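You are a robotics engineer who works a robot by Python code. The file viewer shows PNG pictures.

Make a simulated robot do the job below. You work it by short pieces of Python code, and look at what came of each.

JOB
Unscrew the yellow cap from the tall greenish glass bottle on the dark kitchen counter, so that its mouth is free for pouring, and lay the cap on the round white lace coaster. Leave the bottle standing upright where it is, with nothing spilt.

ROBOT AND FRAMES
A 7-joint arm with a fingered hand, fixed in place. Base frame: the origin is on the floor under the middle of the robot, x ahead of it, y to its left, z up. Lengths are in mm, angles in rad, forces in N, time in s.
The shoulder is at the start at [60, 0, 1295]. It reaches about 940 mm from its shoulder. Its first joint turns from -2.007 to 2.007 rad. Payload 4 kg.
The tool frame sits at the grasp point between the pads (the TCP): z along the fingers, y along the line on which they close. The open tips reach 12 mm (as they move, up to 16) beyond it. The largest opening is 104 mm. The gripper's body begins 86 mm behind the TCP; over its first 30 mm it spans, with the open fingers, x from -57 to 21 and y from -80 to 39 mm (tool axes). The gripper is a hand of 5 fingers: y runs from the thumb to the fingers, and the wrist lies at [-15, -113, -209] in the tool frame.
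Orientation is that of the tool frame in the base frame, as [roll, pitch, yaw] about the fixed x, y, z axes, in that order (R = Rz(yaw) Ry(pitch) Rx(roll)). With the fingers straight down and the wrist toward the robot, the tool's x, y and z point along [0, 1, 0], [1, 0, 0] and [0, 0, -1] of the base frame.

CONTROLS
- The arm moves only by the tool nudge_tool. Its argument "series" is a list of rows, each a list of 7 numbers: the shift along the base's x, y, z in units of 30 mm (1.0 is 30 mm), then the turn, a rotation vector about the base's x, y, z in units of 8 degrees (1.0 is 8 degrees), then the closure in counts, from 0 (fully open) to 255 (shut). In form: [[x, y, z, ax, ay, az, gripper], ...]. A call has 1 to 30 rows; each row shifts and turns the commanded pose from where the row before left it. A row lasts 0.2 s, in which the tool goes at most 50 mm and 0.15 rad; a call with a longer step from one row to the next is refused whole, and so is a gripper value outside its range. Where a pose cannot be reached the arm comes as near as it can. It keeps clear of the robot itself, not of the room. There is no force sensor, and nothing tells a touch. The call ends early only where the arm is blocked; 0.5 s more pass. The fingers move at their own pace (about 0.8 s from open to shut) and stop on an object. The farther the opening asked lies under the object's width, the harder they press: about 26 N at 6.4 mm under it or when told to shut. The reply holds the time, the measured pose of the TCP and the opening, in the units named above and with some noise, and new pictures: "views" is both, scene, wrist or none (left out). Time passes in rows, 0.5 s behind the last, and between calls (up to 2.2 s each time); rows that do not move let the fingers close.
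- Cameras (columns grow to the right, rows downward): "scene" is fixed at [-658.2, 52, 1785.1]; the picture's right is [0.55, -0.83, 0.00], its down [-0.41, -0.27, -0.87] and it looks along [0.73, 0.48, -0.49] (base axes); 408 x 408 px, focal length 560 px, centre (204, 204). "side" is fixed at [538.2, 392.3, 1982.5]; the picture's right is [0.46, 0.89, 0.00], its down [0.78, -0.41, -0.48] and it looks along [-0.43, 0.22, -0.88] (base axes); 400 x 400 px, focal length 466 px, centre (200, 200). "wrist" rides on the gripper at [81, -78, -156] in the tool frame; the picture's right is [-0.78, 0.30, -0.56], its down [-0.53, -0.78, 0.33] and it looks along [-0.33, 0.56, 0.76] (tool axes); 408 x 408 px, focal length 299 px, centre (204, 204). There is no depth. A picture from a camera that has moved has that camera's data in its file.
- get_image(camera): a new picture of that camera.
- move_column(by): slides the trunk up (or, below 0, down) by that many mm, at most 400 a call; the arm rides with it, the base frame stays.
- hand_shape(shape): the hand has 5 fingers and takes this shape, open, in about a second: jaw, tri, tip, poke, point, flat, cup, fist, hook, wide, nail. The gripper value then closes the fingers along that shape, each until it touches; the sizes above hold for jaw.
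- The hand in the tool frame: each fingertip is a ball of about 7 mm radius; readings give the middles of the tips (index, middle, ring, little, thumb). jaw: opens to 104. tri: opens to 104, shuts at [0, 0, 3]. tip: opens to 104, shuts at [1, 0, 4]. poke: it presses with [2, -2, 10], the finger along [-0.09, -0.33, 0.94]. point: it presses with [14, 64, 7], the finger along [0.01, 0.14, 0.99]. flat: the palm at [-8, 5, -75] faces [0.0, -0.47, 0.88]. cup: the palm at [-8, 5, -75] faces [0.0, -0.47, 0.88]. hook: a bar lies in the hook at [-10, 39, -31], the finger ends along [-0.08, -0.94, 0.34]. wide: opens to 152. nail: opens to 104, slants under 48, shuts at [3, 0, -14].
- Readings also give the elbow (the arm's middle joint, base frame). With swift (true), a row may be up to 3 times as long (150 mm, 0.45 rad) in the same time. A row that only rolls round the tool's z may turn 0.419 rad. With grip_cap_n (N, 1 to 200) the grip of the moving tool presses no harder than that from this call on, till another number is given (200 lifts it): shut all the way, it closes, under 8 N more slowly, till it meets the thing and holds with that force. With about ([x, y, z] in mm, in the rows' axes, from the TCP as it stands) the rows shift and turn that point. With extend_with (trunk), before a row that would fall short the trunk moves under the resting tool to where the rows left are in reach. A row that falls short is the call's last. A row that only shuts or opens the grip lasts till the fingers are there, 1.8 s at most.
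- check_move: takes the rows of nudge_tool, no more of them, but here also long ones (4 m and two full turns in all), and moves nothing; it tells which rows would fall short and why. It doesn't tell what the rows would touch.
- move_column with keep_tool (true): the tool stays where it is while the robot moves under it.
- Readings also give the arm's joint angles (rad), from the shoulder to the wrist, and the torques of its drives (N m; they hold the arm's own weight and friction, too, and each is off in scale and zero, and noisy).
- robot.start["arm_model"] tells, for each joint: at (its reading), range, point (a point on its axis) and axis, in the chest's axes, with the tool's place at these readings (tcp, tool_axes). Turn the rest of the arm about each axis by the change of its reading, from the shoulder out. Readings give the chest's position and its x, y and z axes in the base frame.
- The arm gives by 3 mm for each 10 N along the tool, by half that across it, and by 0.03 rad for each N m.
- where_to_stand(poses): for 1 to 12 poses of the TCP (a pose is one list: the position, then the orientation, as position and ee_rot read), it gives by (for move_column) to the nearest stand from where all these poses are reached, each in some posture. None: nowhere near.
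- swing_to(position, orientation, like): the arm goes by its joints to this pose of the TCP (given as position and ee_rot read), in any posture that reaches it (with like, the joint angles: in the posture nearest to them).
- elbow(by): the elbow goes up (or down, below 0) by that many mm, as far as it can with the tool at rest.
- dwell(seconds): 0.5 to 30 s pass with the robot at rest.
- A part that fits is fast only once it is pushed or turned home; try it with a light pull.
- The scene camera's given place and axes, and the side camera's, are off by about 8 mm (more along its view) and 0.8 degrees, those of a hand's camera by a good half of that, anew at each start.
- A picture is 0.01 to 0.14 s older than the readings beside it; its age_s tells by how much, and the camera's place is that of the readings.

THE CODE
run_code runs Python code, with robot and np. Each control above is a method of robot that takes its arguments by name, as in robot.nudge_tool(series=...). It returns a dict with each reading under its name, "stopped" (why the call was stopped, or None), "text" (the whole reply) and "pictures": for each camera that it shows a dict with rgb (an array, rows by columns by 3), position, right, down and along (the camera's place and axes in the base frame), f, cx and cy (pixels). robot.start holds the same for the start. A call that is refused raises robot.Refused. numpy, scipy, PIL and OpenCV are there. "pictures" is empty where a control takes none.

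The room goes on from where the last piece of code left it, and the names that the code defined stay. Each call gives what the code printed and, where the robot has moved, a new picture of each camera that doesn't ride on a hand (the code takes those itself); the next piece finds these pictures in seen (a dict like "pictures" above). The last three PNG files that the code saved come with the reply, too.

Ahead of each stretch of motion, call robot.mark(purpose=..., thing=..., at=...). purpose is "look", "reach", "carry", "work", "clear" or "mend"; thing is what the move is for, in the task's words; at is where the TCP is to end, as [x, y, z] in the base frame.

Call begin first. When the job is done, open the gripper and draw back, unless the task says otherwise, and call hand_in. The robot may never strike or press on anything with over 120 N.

Request:
begin()

```text
The code runs in /workdir/runs/start0.
clock: 0.0
position: [78.9, 400.2, 1440.4]
ee_rot: [-3.141, 0.002, 1.572]
opening: 103.7
shape: jaw
fingertips: [[6.2, 57.7, 3.4], [-10.6, 58.9, 3.8], [-28.0, 58.8, -0.5], [-42.7, 57.2, -18.7], [-0.2, -58.5, 1.7]]
joint angles: [-1.567, 0.129, 0.279, 1.424, -0.665, 1.752, 1.778]
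joint torques: [-0.37, -10.41, 1.14, -7.02, -0.85, 0.24, 0.0]
elbow: [58.6, 41.7, 1640.7]
trunk travel left (down, up): [-875.0, 115.0]
chest position: [-0.9, 1.5, 1294.9]
chest axes: [[1.0, 0.0, 0.0002], [0.0, 1.0, -0.0017], [-0.0002, 0.0017, 1.0]]
at 0 s; pictures: scene, side
```

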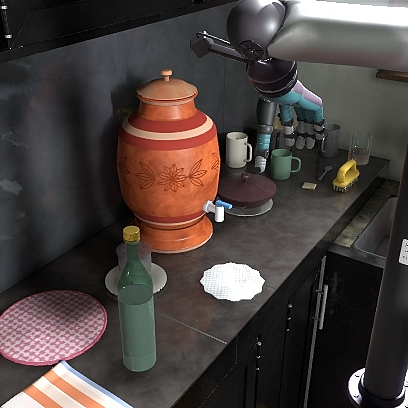

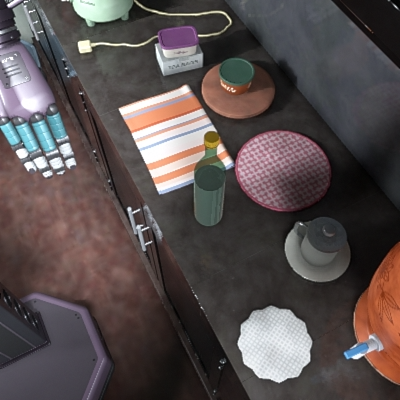

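```python
import json
from PIL import Image
s=robot.start
for k,v in s.items():
    if k not in('pictures',): print(k, v)
print({k:{a:b for a,b in v.items() if a!='rgb'} for k,v in s['pictures'].items()})
def save(p,name,box=None,sc=3):
    im=Image.fromarray(np.asarray(p['rgb']).astype(np.uint8))
    if box: im=im.crop(box)
    im=im.resize((int(im.width*sc),int(im.height*sc)),Image.LANCZOS); im.save(name)
save(s['pictures']['scene'],'a.png'); save(s['pictures']['side'],'b.png')
w=robot.get_image(camera='wrist')
print(w['text'])
save(w['pictures']['wrist'],'c.png',sc=2)
```

```text
stopped None
text clock: 0.0
position: [78.9, 400.2, 1440.4]
ee_rot: [-3.141, 0.002, 1.572]
opening: 103.7
shape: jaw
fingertips: [[6.2, 57.7, 3.4], [-10.6, 58.9, 3.8], [-28.0, 58.8, -0.5], [-42.7, 57.2, -18.7], [-0.2, -58.5, 1.7]]
joint angles: [-1.567, 0.129, 0.279, 1.424, -0.665, 1.752, 1.778]
joint torques: [-0.37, -10.41, 1.14, -7.02, -0.85, 0.24, 0.0]
elbow: [58.6, 41.7, 1640.7]
trunk travel left (down, up): [-875.0, 115.0]
chest position: [-0.9, 1.5, 1294.9]
chest axes: [[1.0, 0.0, 0.0002], [0.0, 1.0, -0.0017], [-0.0002, 0.0017, 1.0]]
clock 0.0
position [78.9, 400.2, 1440.4]
ee_rot [-3.141, 0.002, 1.572]
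opening 103.7
shape jaw
fingertips [[6.2, 57.7, 3.4], [-10.6, 58.9, 3.8], [-28.0, 58.8, -0.5], [-42.7, 57.2, -18.7], [-0.2, -58.5, 1.7]]
joint angles [-1.567, 0.129, 0.279, 1.424, -0.665, 1.752, 1.778]
joint torques [-0.37, -10.41, 1.14, -7.02, -0.85, 0.24, 0.0]
elbow [58.6, 41.7, 1640.7]
trunk travel left (down, up) [-875.0, 115.0]
chest position [-0.9, 1.5, 1294.9]
chest axes [[1.0, 0.0, 0.0002], [0.0, 1.0, -0.0017], [-0.0002, 0.0017, 1.0]]
arm_model {'at': [-1.568, 0.12881, 0.27995, 1.42419, -0.66549, 1.75231, 1.77832], 'range': [[-1.95477, 1.95477], [-0.31416, 2.70526], [-2.56563, 2.56563], [0.03491, 2.6529], [-2.86234, 2.86234], [-2.00713, 2.00713], [-3.00197, 3.00197]], 'point': [[60.2, -2.0, -99.9], [60.2, -2.1, 0.1], [60.3, 11.2, 104.3], [60.4, 42.3, 347.3], [30.1, 150.0, 350.0], [-34.3, 379.1, 355.8], [7.8, 379.2, 299.9]], 'axis': [[-0.0002, 0.0017, -1.0], [-1.0, 0.0029, 0.0002], [0.0005, 0.1269, 0.9919], [-0.9619, -0.2713, 0.0352], [-0.2705, 0.9624, 0.0244], [-0.7816, -0.2048, -0.5891], [0.6016, 0.0019, -0.7988]], 'slides': [False, False, False, False, False, False, False], 'tcp': [79.1, 394.6, 146.6], 'tool_axes': [[0.0, 1.0, 0.0023], [1.0, 0.0, -0.0003], [-0.0003, 0.0023, -1.0]]}
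{'scene': {'position': array([-658.2,   52. , 1785.1]), 'right': array([ 0.5544, -0.8322,  0.    ]), 'down': array([-0.4073, -0.2713, -0.8721]), 'along': array([ 0.7258,  0.4835, -0.4893]), 'f': 560.5, 'cx': 204.0, 'cy': 204.0, 'age_s': 0.038}, 'wrist': {'position': array([1.4000e+00, 4.7930e+02, 1.5962e+03]), 'right': array([ 0.2963, -0.7758,  0.5572]), 'down': array([-0.7759, -0.5356, -0.3331]), 'along': array([ 0.5569, -0.3337, -0.7606]), 'f': 299.4, 'cx': 204.0, 'cy': 204.0, 'age_s': 0.031}, 'side': {'position': array([ 538.2,  392.3, 1982.5]), 'right': array([0.4637, 0.886 , 0.    ]), 'down': array([ 0.7755, -0.4058, -0.4837]), 'along': array([-0.4286,  0.2243, -0.8752]), 'f': 465.6, 'cx': 200.0, 'cy': 200.0, 'age_s': 0.056}}
taken
at 0 s; pictures: a.png, b.png, c.png
```

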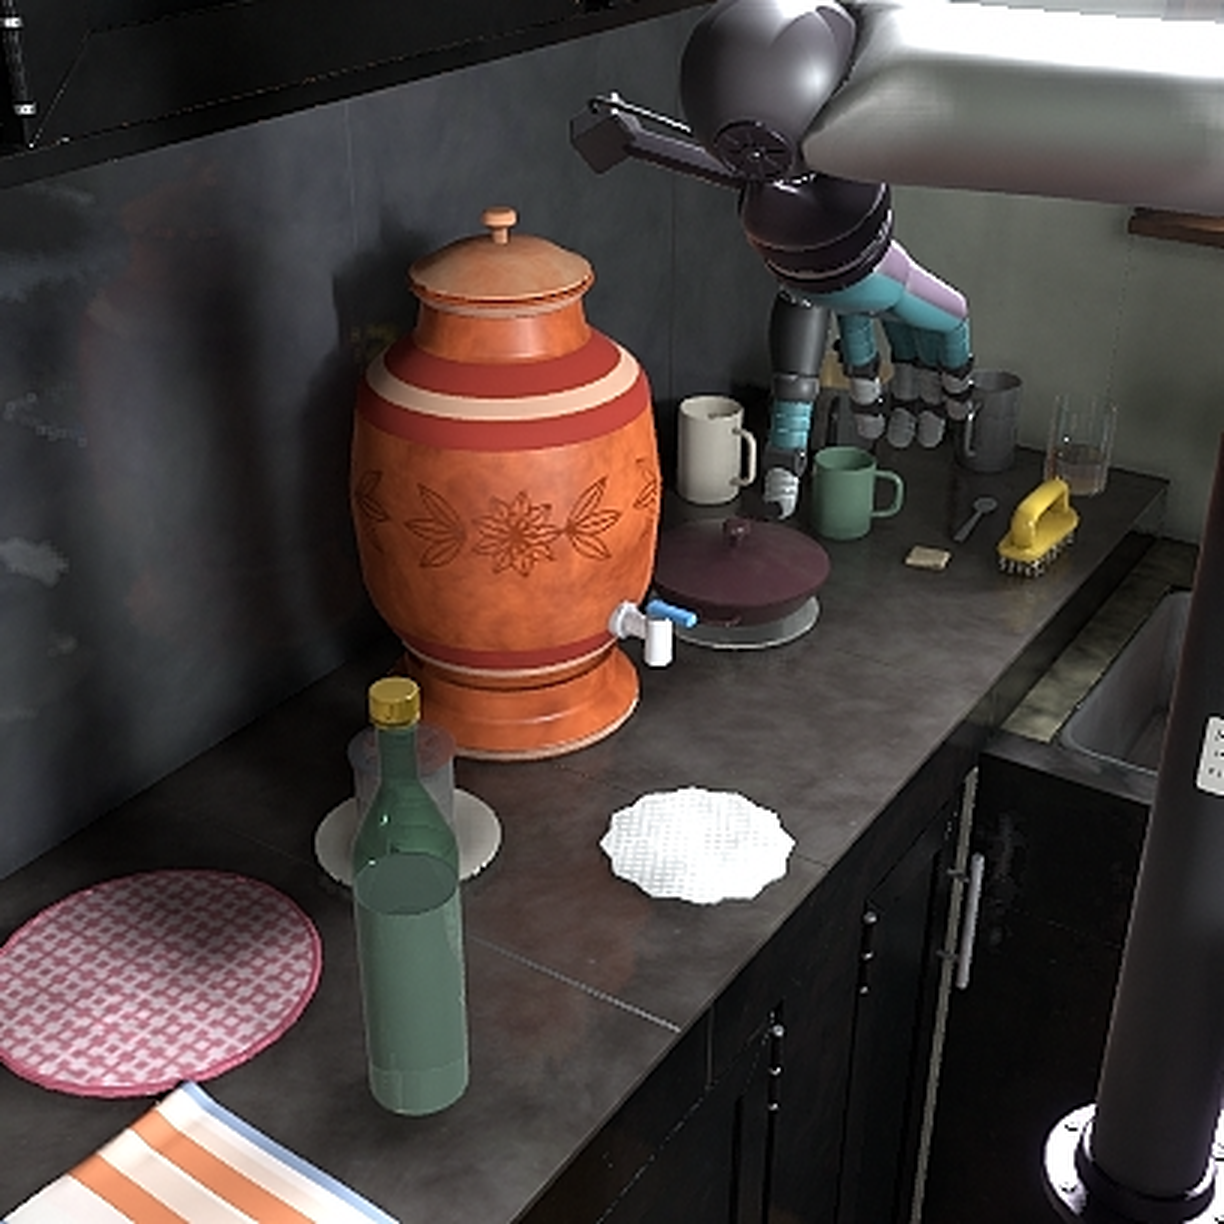

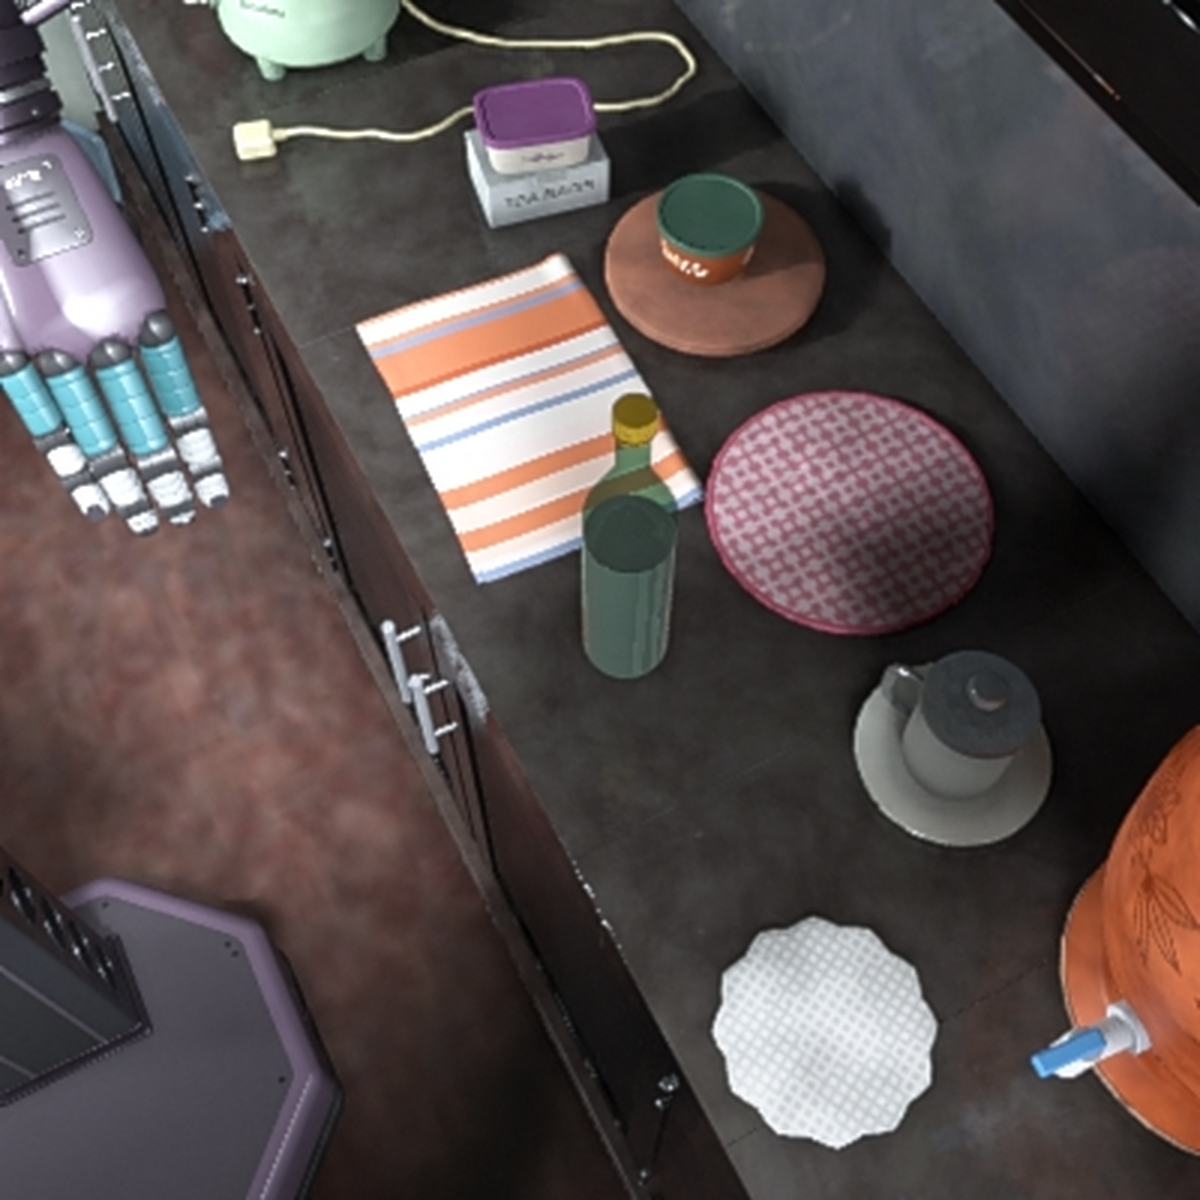

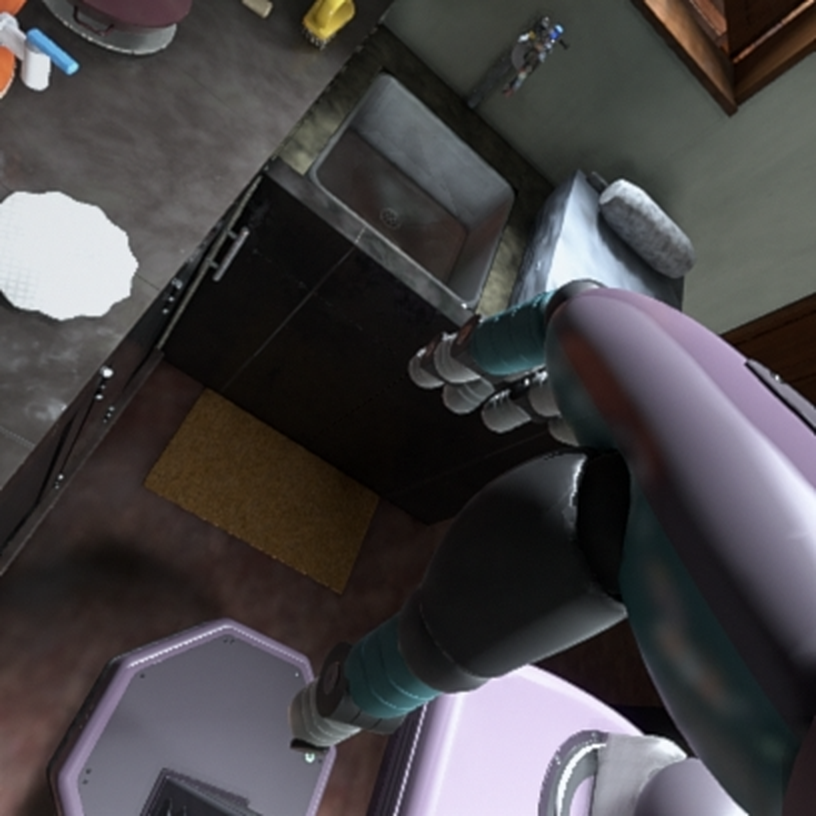

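```python
P=s['pictures']
def ray(p,u,v):
    d=np.array(p['along'])+np.array(p['right'])*(u-p['cx'])/p['f']+np.array(p['down'])*(v-p['cy'])/p['f']
    return np.array(p['position'],float),d/np.linalg.norm(d)
def tri(*obs):
    A=np.zeros((3,3));b=np.zeros(3);R=[]
    for p,u,v in obs:
        o,d=ray(p,u,v);M=np.eye(3)-np.outer(d,d);A+=M;b+=M@o;R.append((o,M))
    x=np.linalg.solve(A,b)
    return x.round(1),[round(np.linalg.norm(M@(x-o)),1) for o,M in R]
def proj(p,X):
    d=np.array(X,float)-p['position'];z=d@p['along']
    return np.array([p['cx']+p['f']*(d@p['right'])/z,p['cy']+p['f']*(d@p['down'])/z])
def onz(p,u,v,z):
    o,d=ray(p,u,v);return o+d*(z-o[2])/d[2]
sc,sd,wr=P['scene'],P['side'],P['wrist']
print('cap top',tri((sc,394/3,690/3),(sd,636/3,411/3)))
print('base',tri((sc,418/3,1083/3),(sd,626/3,640/3)))
print('coaster',tri((sc,697/3,845/3),(sd,825/3,1032/3)),tri((sc,697/3,845/3),(sd,825/3,1032/3),(wr,55/2,255/2)))
print('towel corner',tri((sc,190/3,1083/3),(sd,703/3,497/3)))
print('tap',tri((sc,693/3,620/3),(sd,1038/3,1067/3),(wr,72/2,68/2)))
save(sc,'a.png',(100,210,180,390),7); save(sd,'b.png',(170,115,250,240),9)
```

```text
cap top (array([  36.6,  683.7, 1205.2]), [np.float64(1.4), np.float64(1.4)])
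base (array([ 33.9, 684.9, 858.4]), [np.float64(2.9), np.float64(2.9)])
coaster (array([410.3, 664.6, 850.4]), [np.float64(5.6), np.float64(5.6)]) (array([415.6, 665.8, 856.6]), [np.float64(9.4), np.float64(8.5), np.float64(12.2)])
towel corner (array([-65.1, 821.3, 864.5]), [np.float64(3.4), np.float64(3.4)])
tap (array([ 518.4,  736.1, 1025.2]), [np.float64(12.3), np.float64(5.7), np.float64(14.4)])
at 0 s; pictures: a.png, b.png
```

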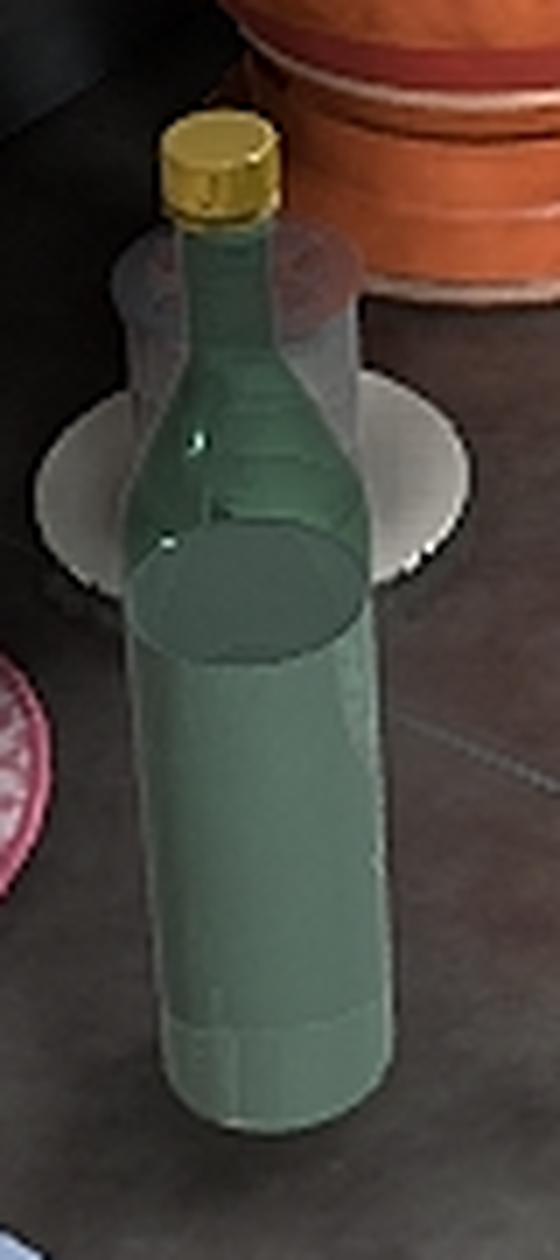

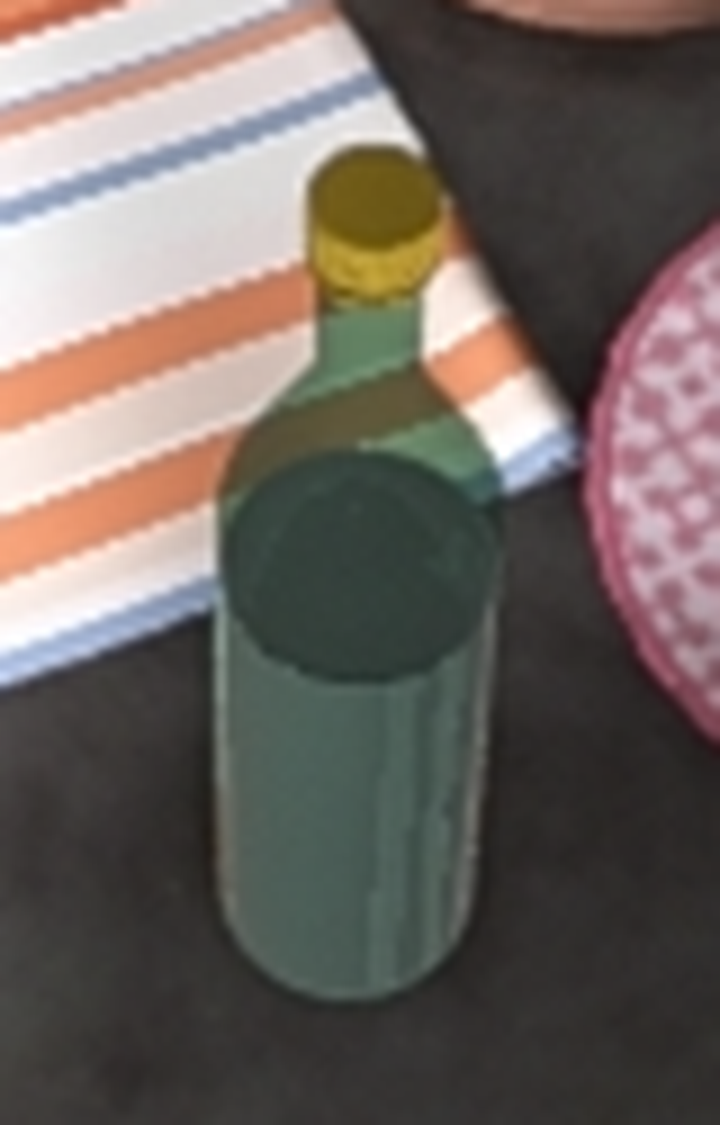

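```python
from scipy.spatial.transform import Rotation as Rot
for u,v in [(675,0),(1200,625)]: print('wall side',onz(sd,u/3,v/3,855).round())
for u,v in [(0,880),(380,650)]: print('wall scene',onz(sc,u/3,v/3,855).round())
for u,v in [(270,320),(750,1200)]: print('edge side',onz(sd,u/3,v/3,855).round())
for u,v in [(500,1224),(1165,485)]: print('edge scene',onz(sc,u/3,v/3,855).round())
def plane(p,a,b):
    o,d1=ray(p,*a);_,d2=ray(p,*b);n=np.cross(d1,d2);n/=np.linalg.norm(n);return n,n@o
n1,c1=plane(sc,(0,187/3),(720/3,2/3));n2,c2=plane(sd,(995/3,0),(400,200/3))
for x in(-200,0,200,400): print('cupboard edge',np.linalg.solve(np.array([n1,n2,[1,0,0]]),[c1,c2,x]).round())
print('urn knob',[onz(sc,499/3,215/3,z).round() for z in (1350,1400,1450)])
# reach test
for yaw in range(0,361,15):
    try:
        r=robot.where_to_stand(poses=[[36,684,1192,np.pi,0,np.radians(yaw)]])
        print(yaw,r['text'].replace('\n',' | '))
    except Exception as e: print(yaw,e)
```

```text
wall side [-707. 1146.  855.]
wall side [ 263. 1155.  855.]
wall scene [  21. 1152.  855.]
wall scene [ 511. 1134.  855.]
edge side [-467.  532.  855.]
edge side [491. 543. 855.]
edge scene [-35. 560. 855.]
edge scene [1404.  558.  855.]
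cupboard edge [-200.  808. 1548.]
cupboard edge [   0.  817. 1543.]
cupboard edge [ 200.  826. 1538.]
cupboard edge [ 400.  835. 1533.]
urn knob [array([ 547.,  979., 1350.]), array([ 408.,  872., 1400.]), array([ 270.,  766., 1450.])]
0 by: None
15 by: None
30 by: None
45 by: None
60 by: None
75 by: None
90 by: None
105 by: 100.0
120 by: 100.0
135 by: 100.0
150 by: 100.0
165 by: 100.0
180 by: 100.0
195 by: 100.0
210 by: 100.0
225 by: 100.0
240 by: 100.0
255 by: None
270 by: None
285 by: None
300 by: None
315 by: None
330 by: None
345 by: None
360 by: None
at 0 s; pictures: scene, side
```

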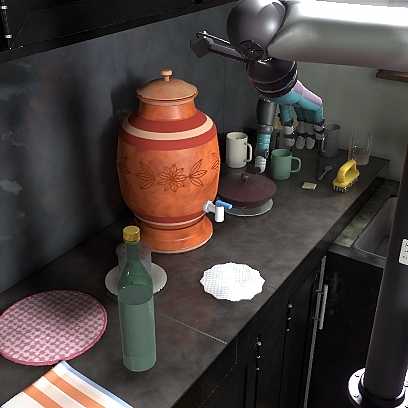

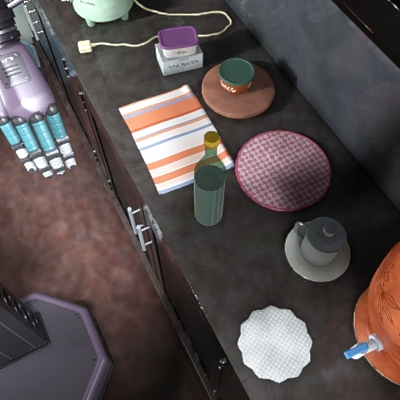

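```python
def Rm(e): return Rot.from_euler('xyz',e).as_matrix()
def Rdown(yaw_deg): return Rm([np.pi,0,np.radians(yaw_deg)])
def row(dp,drv_deg,g): return [*(np.array(dp,float)/30),*(np.array(drv_deg,float)/8),g]
p0=np.array(s['position'])
for y0 in (105,115,125):
    rows=[row(np.array([36,684,1260])-p0,[0,0,y0-90],0),row([0,0,-68],[0,0,0],0)]+[row([0,0,0],[0,0,6],0)]*25
    print(y0,robot.check_move(series=rows)['text'],'\n')
for y in (130,150,170,190):
    rows=[row(np.array([36,684,1260])-p0,[0,0,y-90],0),row([376,-20,-200],[0,0,0],0),row([0,0,-195],[0,0,0],0)]
    print('coaster',y,robot.check_move(series=rows)['text'],'\n')
def avg(cam,n=12):
    L=[robot.get_image(camera=cam)['pictures'][cam] for i in range(n)]
    p=dict(L[0]);p['rgb']=np.mean([np.asarray(l['rgb'],float) for l in L],0)
    p['sd']=np.std([np.asarray(l['rgb'],float) for l in L],0).mean()
    for k in('position','right','down','along'): p[k+'_sd']=np.std([l[k] for l in L],0);p[k]=np.mean([l[k] for l in L],0)
    return p
ref0={c:avg(c) for c in('scene','side','wrist')}
for c in ref0: print(c,ref0[c]['sd'],ref0[c]['position_sd'],ref0[c]['along_sd'])
save(ref0['scene'],'a.png',(100,210,180,390),7); save(ref0['side'],'b.png',(170,115,250,240),9)
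```

```text
105 every row is in reach
fingertips at the last pose, as now bent (base frame): [[-22.0, 691.0, 1189.0], [-18.0, 708.0, 1188.0], [-14.0, 724.0, 1192.0], [-8.0, 738.0, 1211.0], [93.0, 666.0, 1190.0]] 

115 every row is in reach
fingertips at the last pose, as now bent (base frame): [[-22.0, 681.0, 1189.0], [-22.0, 698.0, 1188.0], [-20.0, 715.0, 1192.0], [-17.0, 729.0, 1211.0], [95.0, 677.0, 1190.0]] 

125 would fall short: row 26, 27 (row 26: joint 4 at its end (1 is at the shoulder); short by 2.0 mm and 0.052 rad; no clear posture reaches the last pose from here; it does with the tool turned by [0.524, 0.052, 0.0] rad about the base axes; with extend_with the robot looks for a place from which the rows are in reach)
fingertips at the last pose, as now bent (base frame): [[-21.0, 671.0, 1189.0], [-24.0, 687.0, 1188.0], [-25.0, 704.0, 1192.0], [-25.0, 720.0, 1211.0], [95.0, 687.0, 1190.0]] 

coaster 130 every row is in reach
fingertips at the last pose, as now bent (base frame): [[453.0, 704.0, 862.0], [464.0, 691.0, 861.0], [475.0, 678.0, 865.0], [483.0, 665.0, 884.0], [367.0, 624.0, 863.0]] 

coaster 150 every row is in reach
fingertips at the last pose, as now bent (base frame): [[436.0, 715.0, 862.0], [451.0, 707.0, 861.0], [466.0, 699.0, 865.0], [478.0, 690.0, 884.0], [382.0, 611.0, 863.0]] 

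coaster 170 every row is in reach
fingertips at the last pose, as now bent (base frame): [[416.0, 720.0, 862.0], [433.0, 718.0, 861.0], [450.0, 715.0, 865.0], [464.0, 710.0, 884.0], [402.0, 604.0, 863.0]] 

coaster 190 would fall short: row 3 (row 3: joint 4 at its end (1 is at the shoulder); short by 23.0 mm and 0.0 rad; the last pose is in reach with the trunk moved by -50.0 mm; with extend_with the robot looks for a place from which the rows are in reach)
fingertips at the last pose, as now bent (base frame): [[396.0, 718.0, 862.0], [413.0, 722.0, 861.0], [429.0, 725.0, 865.0], [444.0, 725.0, 884.0], [422.0, 604.0, 863.0]] 

scene 0.7372936217895322 [1.13686838e-13 0.00000000e+00 2.27373675e-13] [1.11022302e-16 5.55111512e-17 0.00000000e+00]
side 0.7129588543541172 [1.13686838e-13 1.13686838e-13 0.00000000e+00] [5.55111512e-17 2.77555756e-17 3.33066907e-16]
wrist 3.284098078018087 [2.22044605e-16 1.13686838e-13 4.54747351e-13] [1.11022302e-16 5.55111512e-17 0.00000000e+00]
at 0 s; pictures: scene, side, a.png, b.png
```

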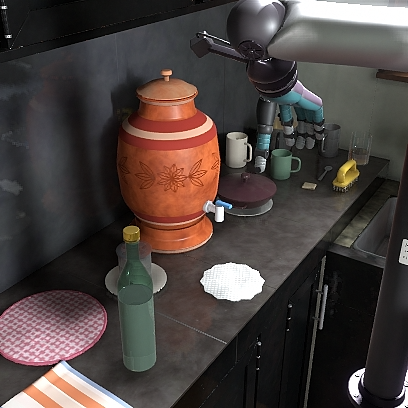

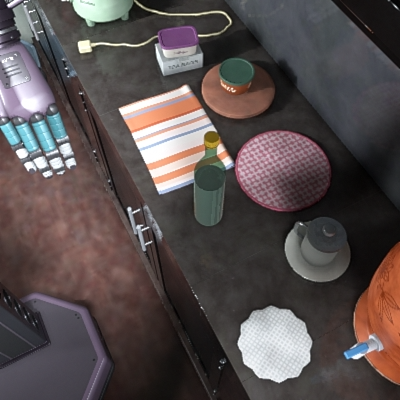

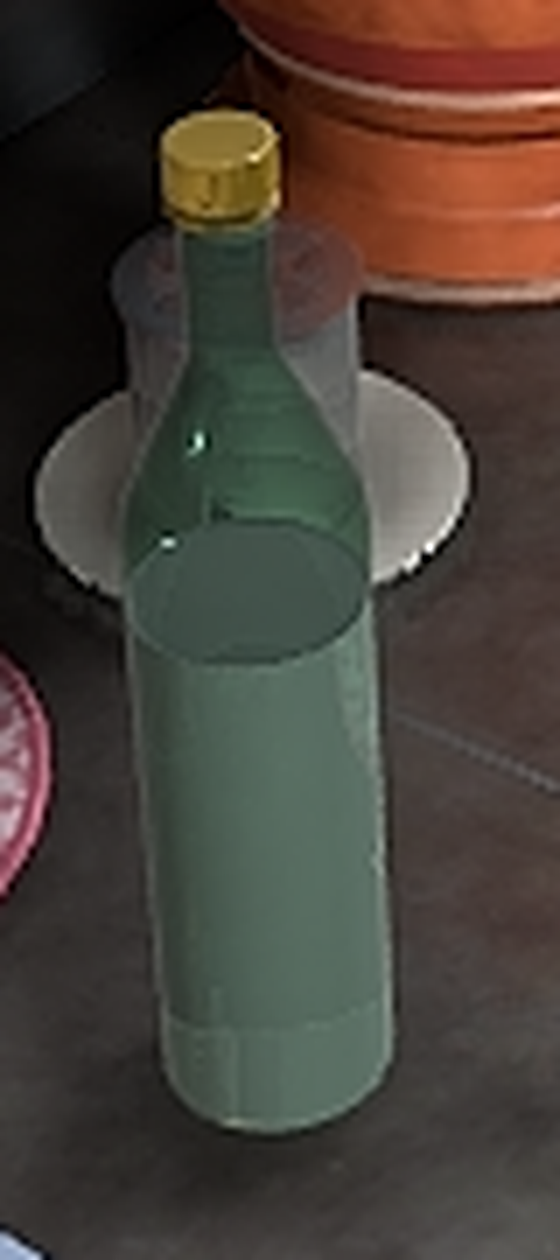

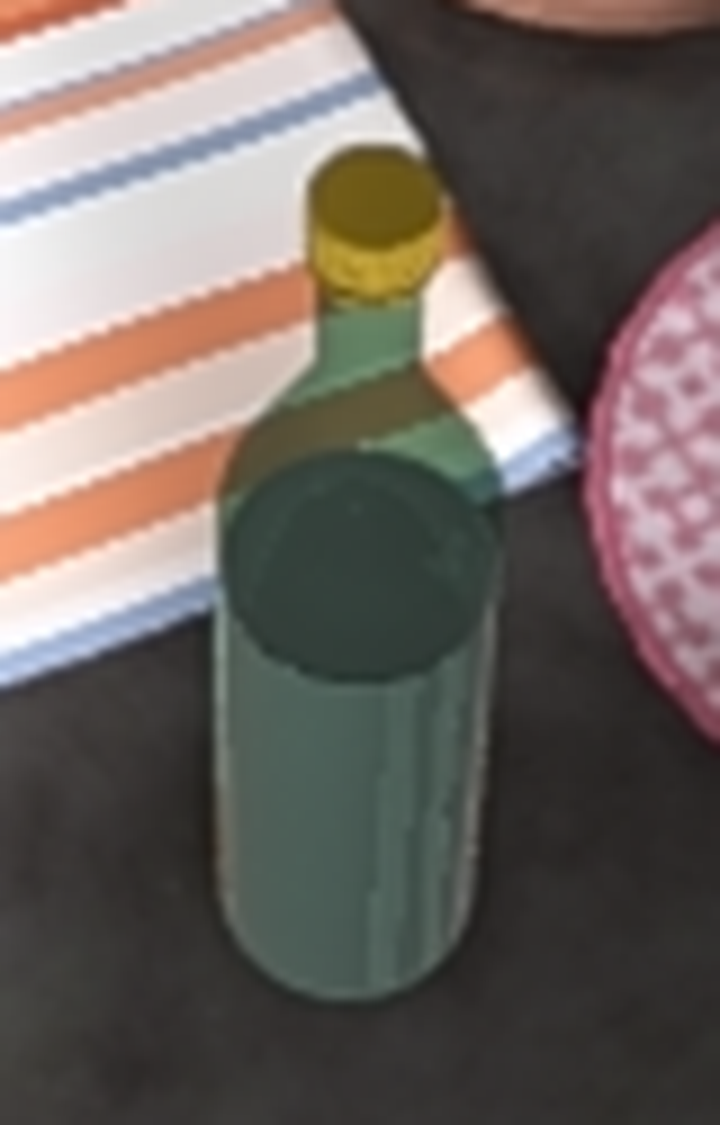

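```python
log=[]
cmd={'p':np.array(s['position'],float),'yaw':np.degrees(s['ee_rot'][2]),'g':0}
def show(r):
    print('t',r['clock'],'pos',r['position'],'rpy',np.degrees(r['ee_rot']).round(2),'open',r['opening'],'stop',r['stopped'])
    print('  cmd',cmd['p'].round(1),round(cmd['yaw'],1),'tips',r['fingertips'])
    print('  q',r['joint angles'],'tau',r['joint torques'],'chest',r['chest position'])
def ease(n):
    t=np.linspace(0,1,n+1);return 0.5*(1-np.cos(np.pi*t))*0.6+0.4*t
def mkrows(p,yaw,g,n,eased=True):
    e=ease(n) if eased else np.linspace(0,1,n+1)
    dp=np.array(p,float)-cmd['p'];dy=yaw-cmd['yaw']
    return [row(dp*(e[i+1]-e[i]),[0,0,dy*(e[i+1]-e[i])],int(round(cmd['g']+(g-cmd['g'])*e[i+1]))) for i in range(n)]
def send(rows,**kw):
    rows=[[float(x) for x in r[:6]]+[int(r[6])] for r in rows]
    r=robot.nudge_tool(series=rows,**kw)
    A=np.array(rows);cmd['p']=cmd['p']+A[:,:3].sum(0)*30;cmd['yaw']+=A[:,5].sum()*8;cmd['g']=rows[-1][6]
    log.append((dict(cmd),r));show(r);return r
robot.mark(purpose='reach',thing='yellow cap',at=[36,684,1194])
r=robot.hand_shape(shape='tri');show(r)
r1=send(mkrows([36,684,1255],112,100,11),views='wrist')
h1={c:avg(c,8) for c in('scene','side','wrist')}
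save(h1['wrist'],'a.png',sc=3);save(h1['scene'],'b.png',(60,130,220,390),5);save(h1['side'],'c.png',(120,40,300,240),5)
```

```text
t 0.9 pos [79.2, 400.1, 1440.5] rpy [-1.7997e+02  1.1000e-01  9.0070e+01] open 101.9 stop None
  cmd [  78.9  400.2 1440.4] 90.1 tips [[7.7, 58.4, 3.2], [-8.7, 58.8, 4.7], [-25.0, -8.1, -50.4], [-35.7, -10.3, -55.0], [-0.2, -58.5, 1.7]]
  q [-1.567, 0.129, 0.279, 1.422, -0.665, 1.752, 1.777] tau [-0.18, -10.78, 1.02, -7.13, -0.85, 0.22, -0.06] chest [-0.9, 1.4, 1294.9]
t 4.5 pos [35.6, 683.3, 1254.7] rpy [-1.7985e+02  6.0000e-02  1.1167e+02] open 63.6 stop None
  cmd [  36.  684. 1255.] 112.0 tips [[8.3, 39.0, 4.1], [-8.6, 38.3, 3.6], [-25.4, -7.1, -55.7], [-35.8, -8.4, -61.6], [0.3, -38.7, 2.5]]
  q [-1.67, 0.967, 0.272, 0.702, -0.867, 1.443, 1.534] tau [-0.36, -24.62, 1.39, -6.74, -0.79, -0.01, 0.04] chest [-0.7, 3.4, 1294.5]
at 5 s; pictures: scene, side, a.png, b.png, c.png
```

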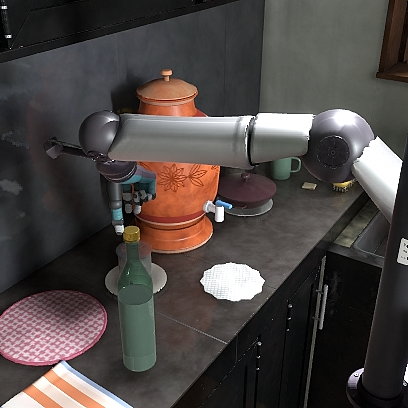

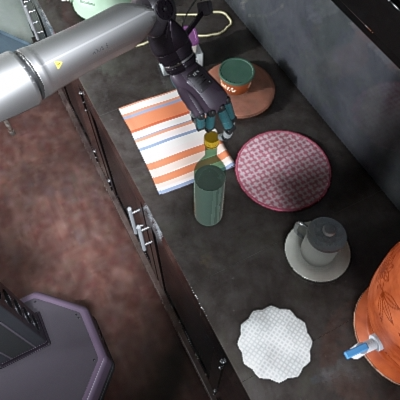

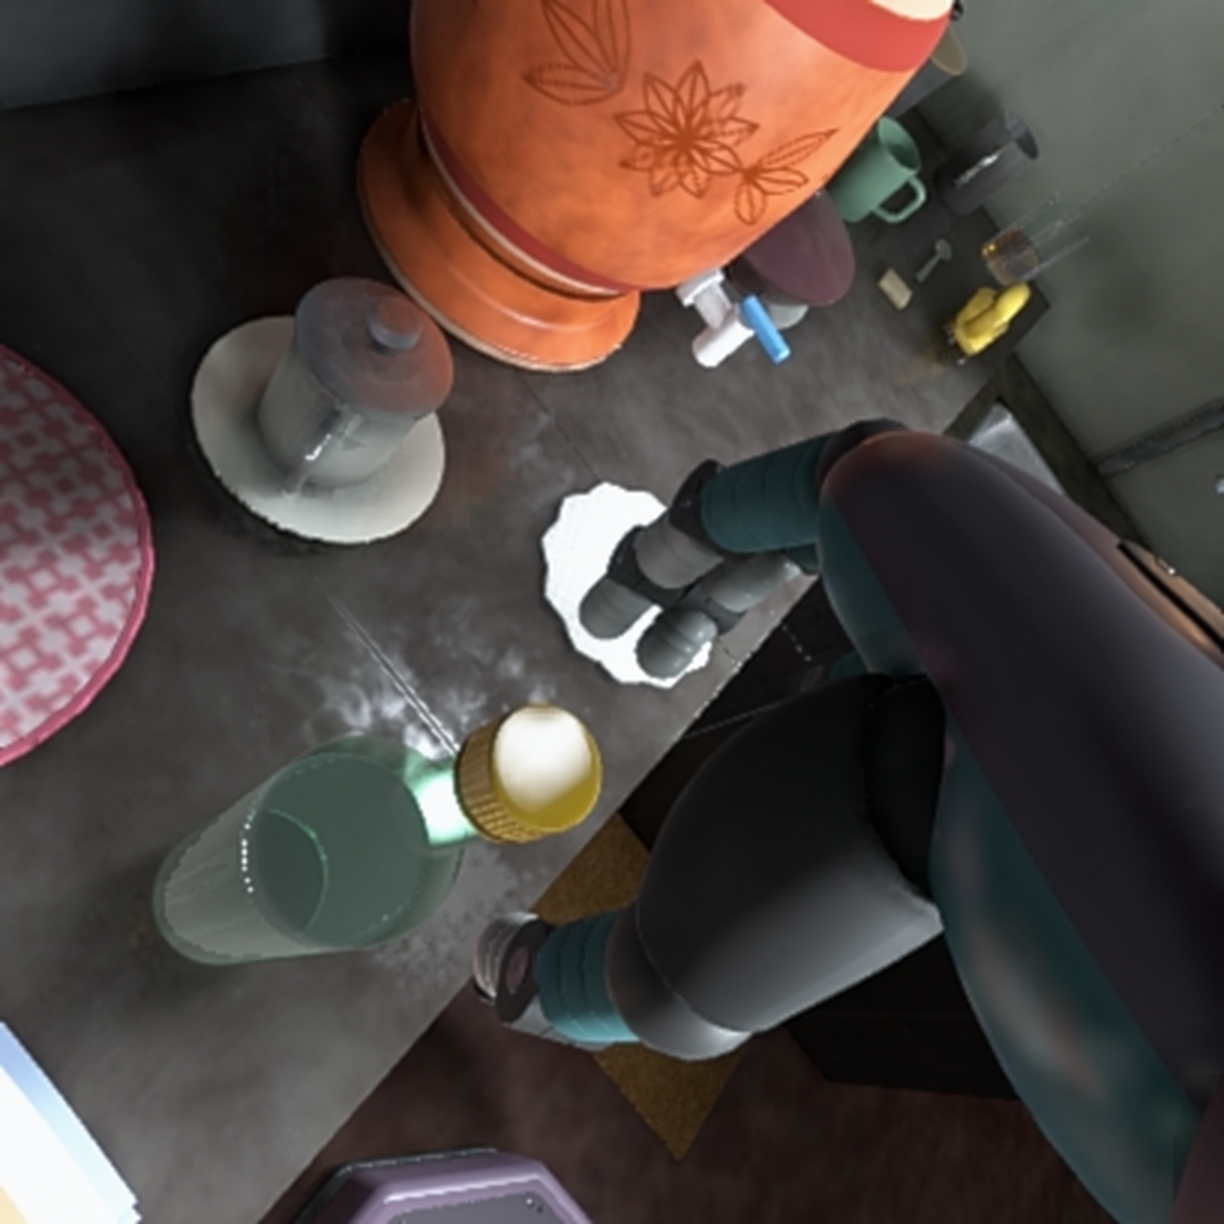

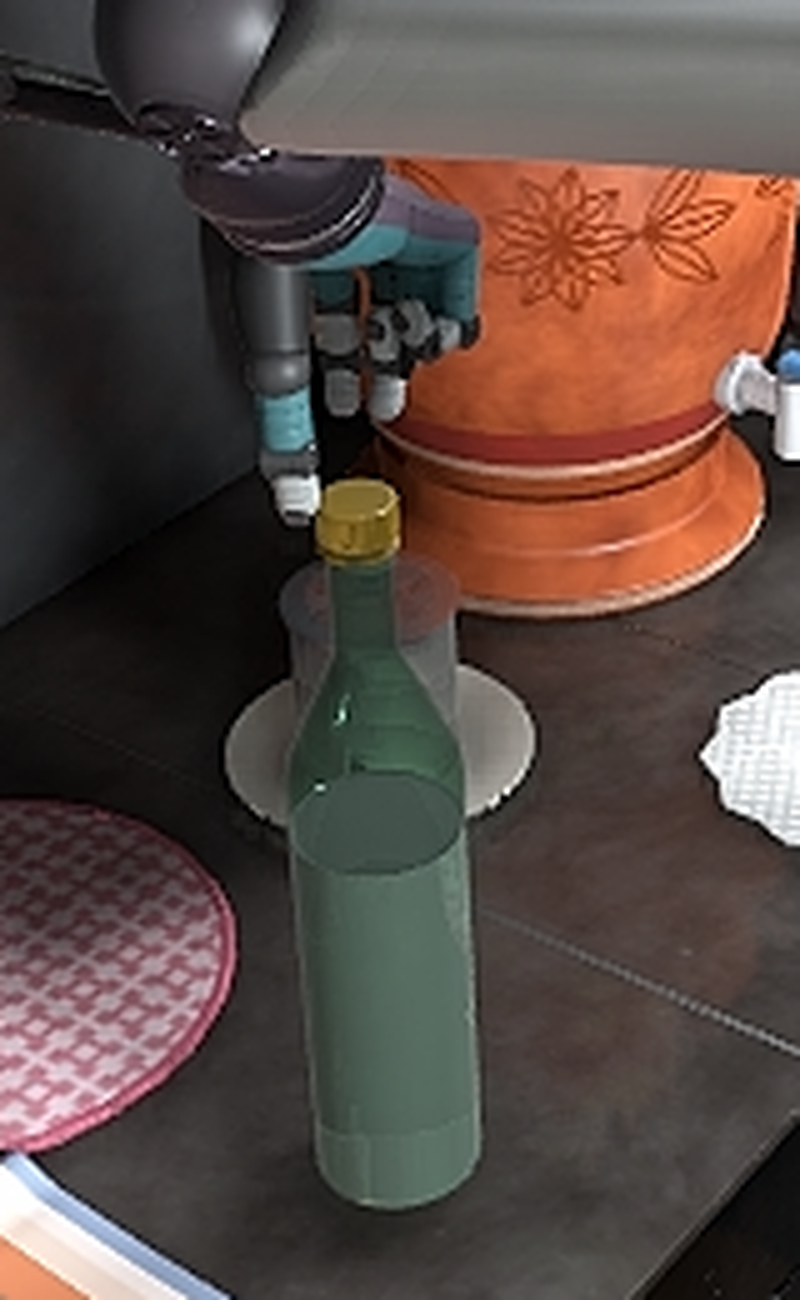

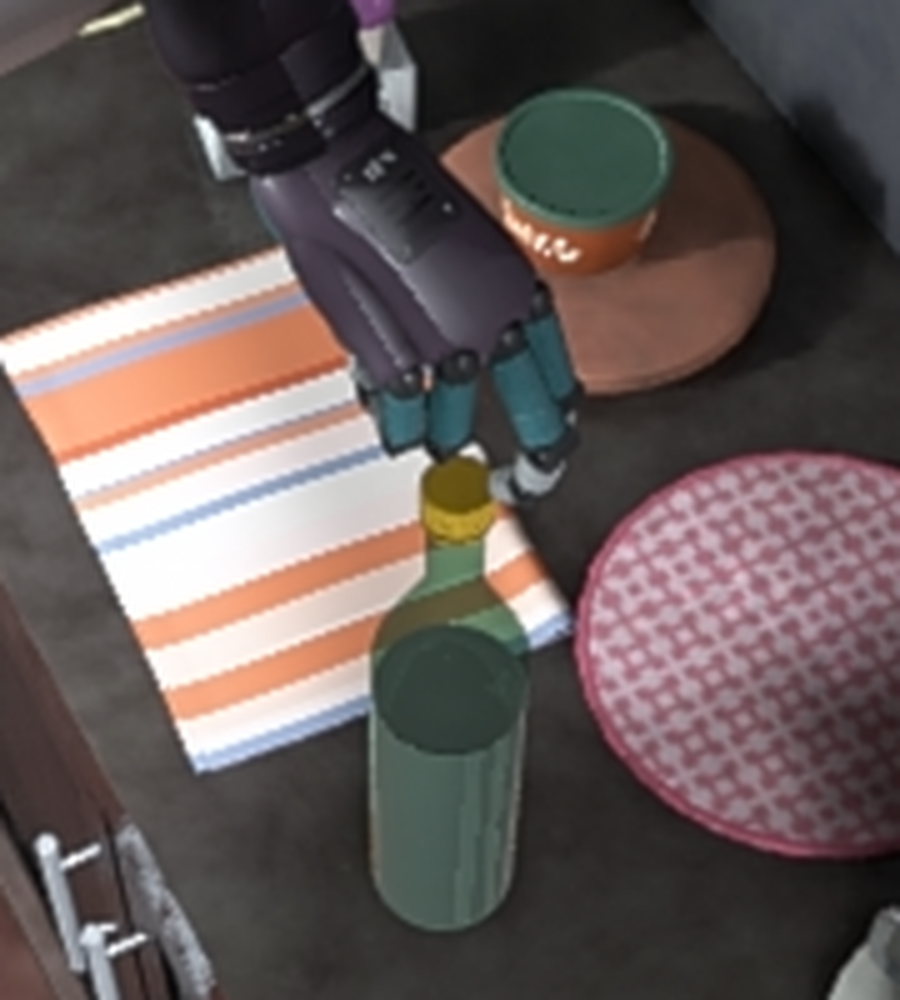

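```python
from PIL import ImageDraw
def tipsW(r):
    R=Rm(r['ee_rot']);return np.array(r['position'])+np.array(r['fingertips'])@R.T
def overlay(p,box,scl,pts,name,rad=7,gain=1.0,lines=()):
    a=np.clip(255*(np.asarray(p['rgb'],float)/255)**(1/gain),0,255).astype(np.uint8)
    im=Image.fromarray(a).crop(box);im=im.resize((im.width*scl,im.height*scl),Image.BICUBIC);d=ImageDraw.Draw(im)
    for X in pts:
        u=(proj(p,X)-box[:2])*scl;z=(np.array(X)-p['position'])@p['along'];rr=rad*p['f']/z*scl
        d.ellipse([u[0]-rr,u[1]-rr,u[0]+rr,u[1]+rr],outline=(255,0,0));d.point(tuple(u),fill=(255,0,0))
    for L in lines:
        d.line([tuple((proj(p,X)-box[:2])*scl) for X in L],fill=(0,255,255))
    im.save(name)
def circ(c,r): 
    t=np.linspace(0,2*np.pi,49);return np.array(c)+np.c_[r*np.cos(t),r*np.sin(t),0*t]
T=tipsW(r1)[[0,1,4]]
L=[circ([36.6,683.7,1205],16),circ([36.6,683.7,1187],16)]
overlay(h1['wrist'],(130,170,260,360),6,T,'a.png',gain=1.4,lines=L)
overlay(h1['scene'],(100,190,160,260),14,T,'b.png',gain=1.3,lines=L)
overlay(h1['side'],(190,105,250,165),14,T,'c.png',gain=1.3,lines=L)
print(tri((h1['wrist'],547/3,768/3),(sc,394/3,690/3),(sd,636/3,411/3)))
```

```text
(array([  42.3,  683.1, 1209.8]), [np.float64(8.6), np.float64(7.5), np.float64(3.2)])
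at 5 s; pictures: a.png, b.png, c.png
```

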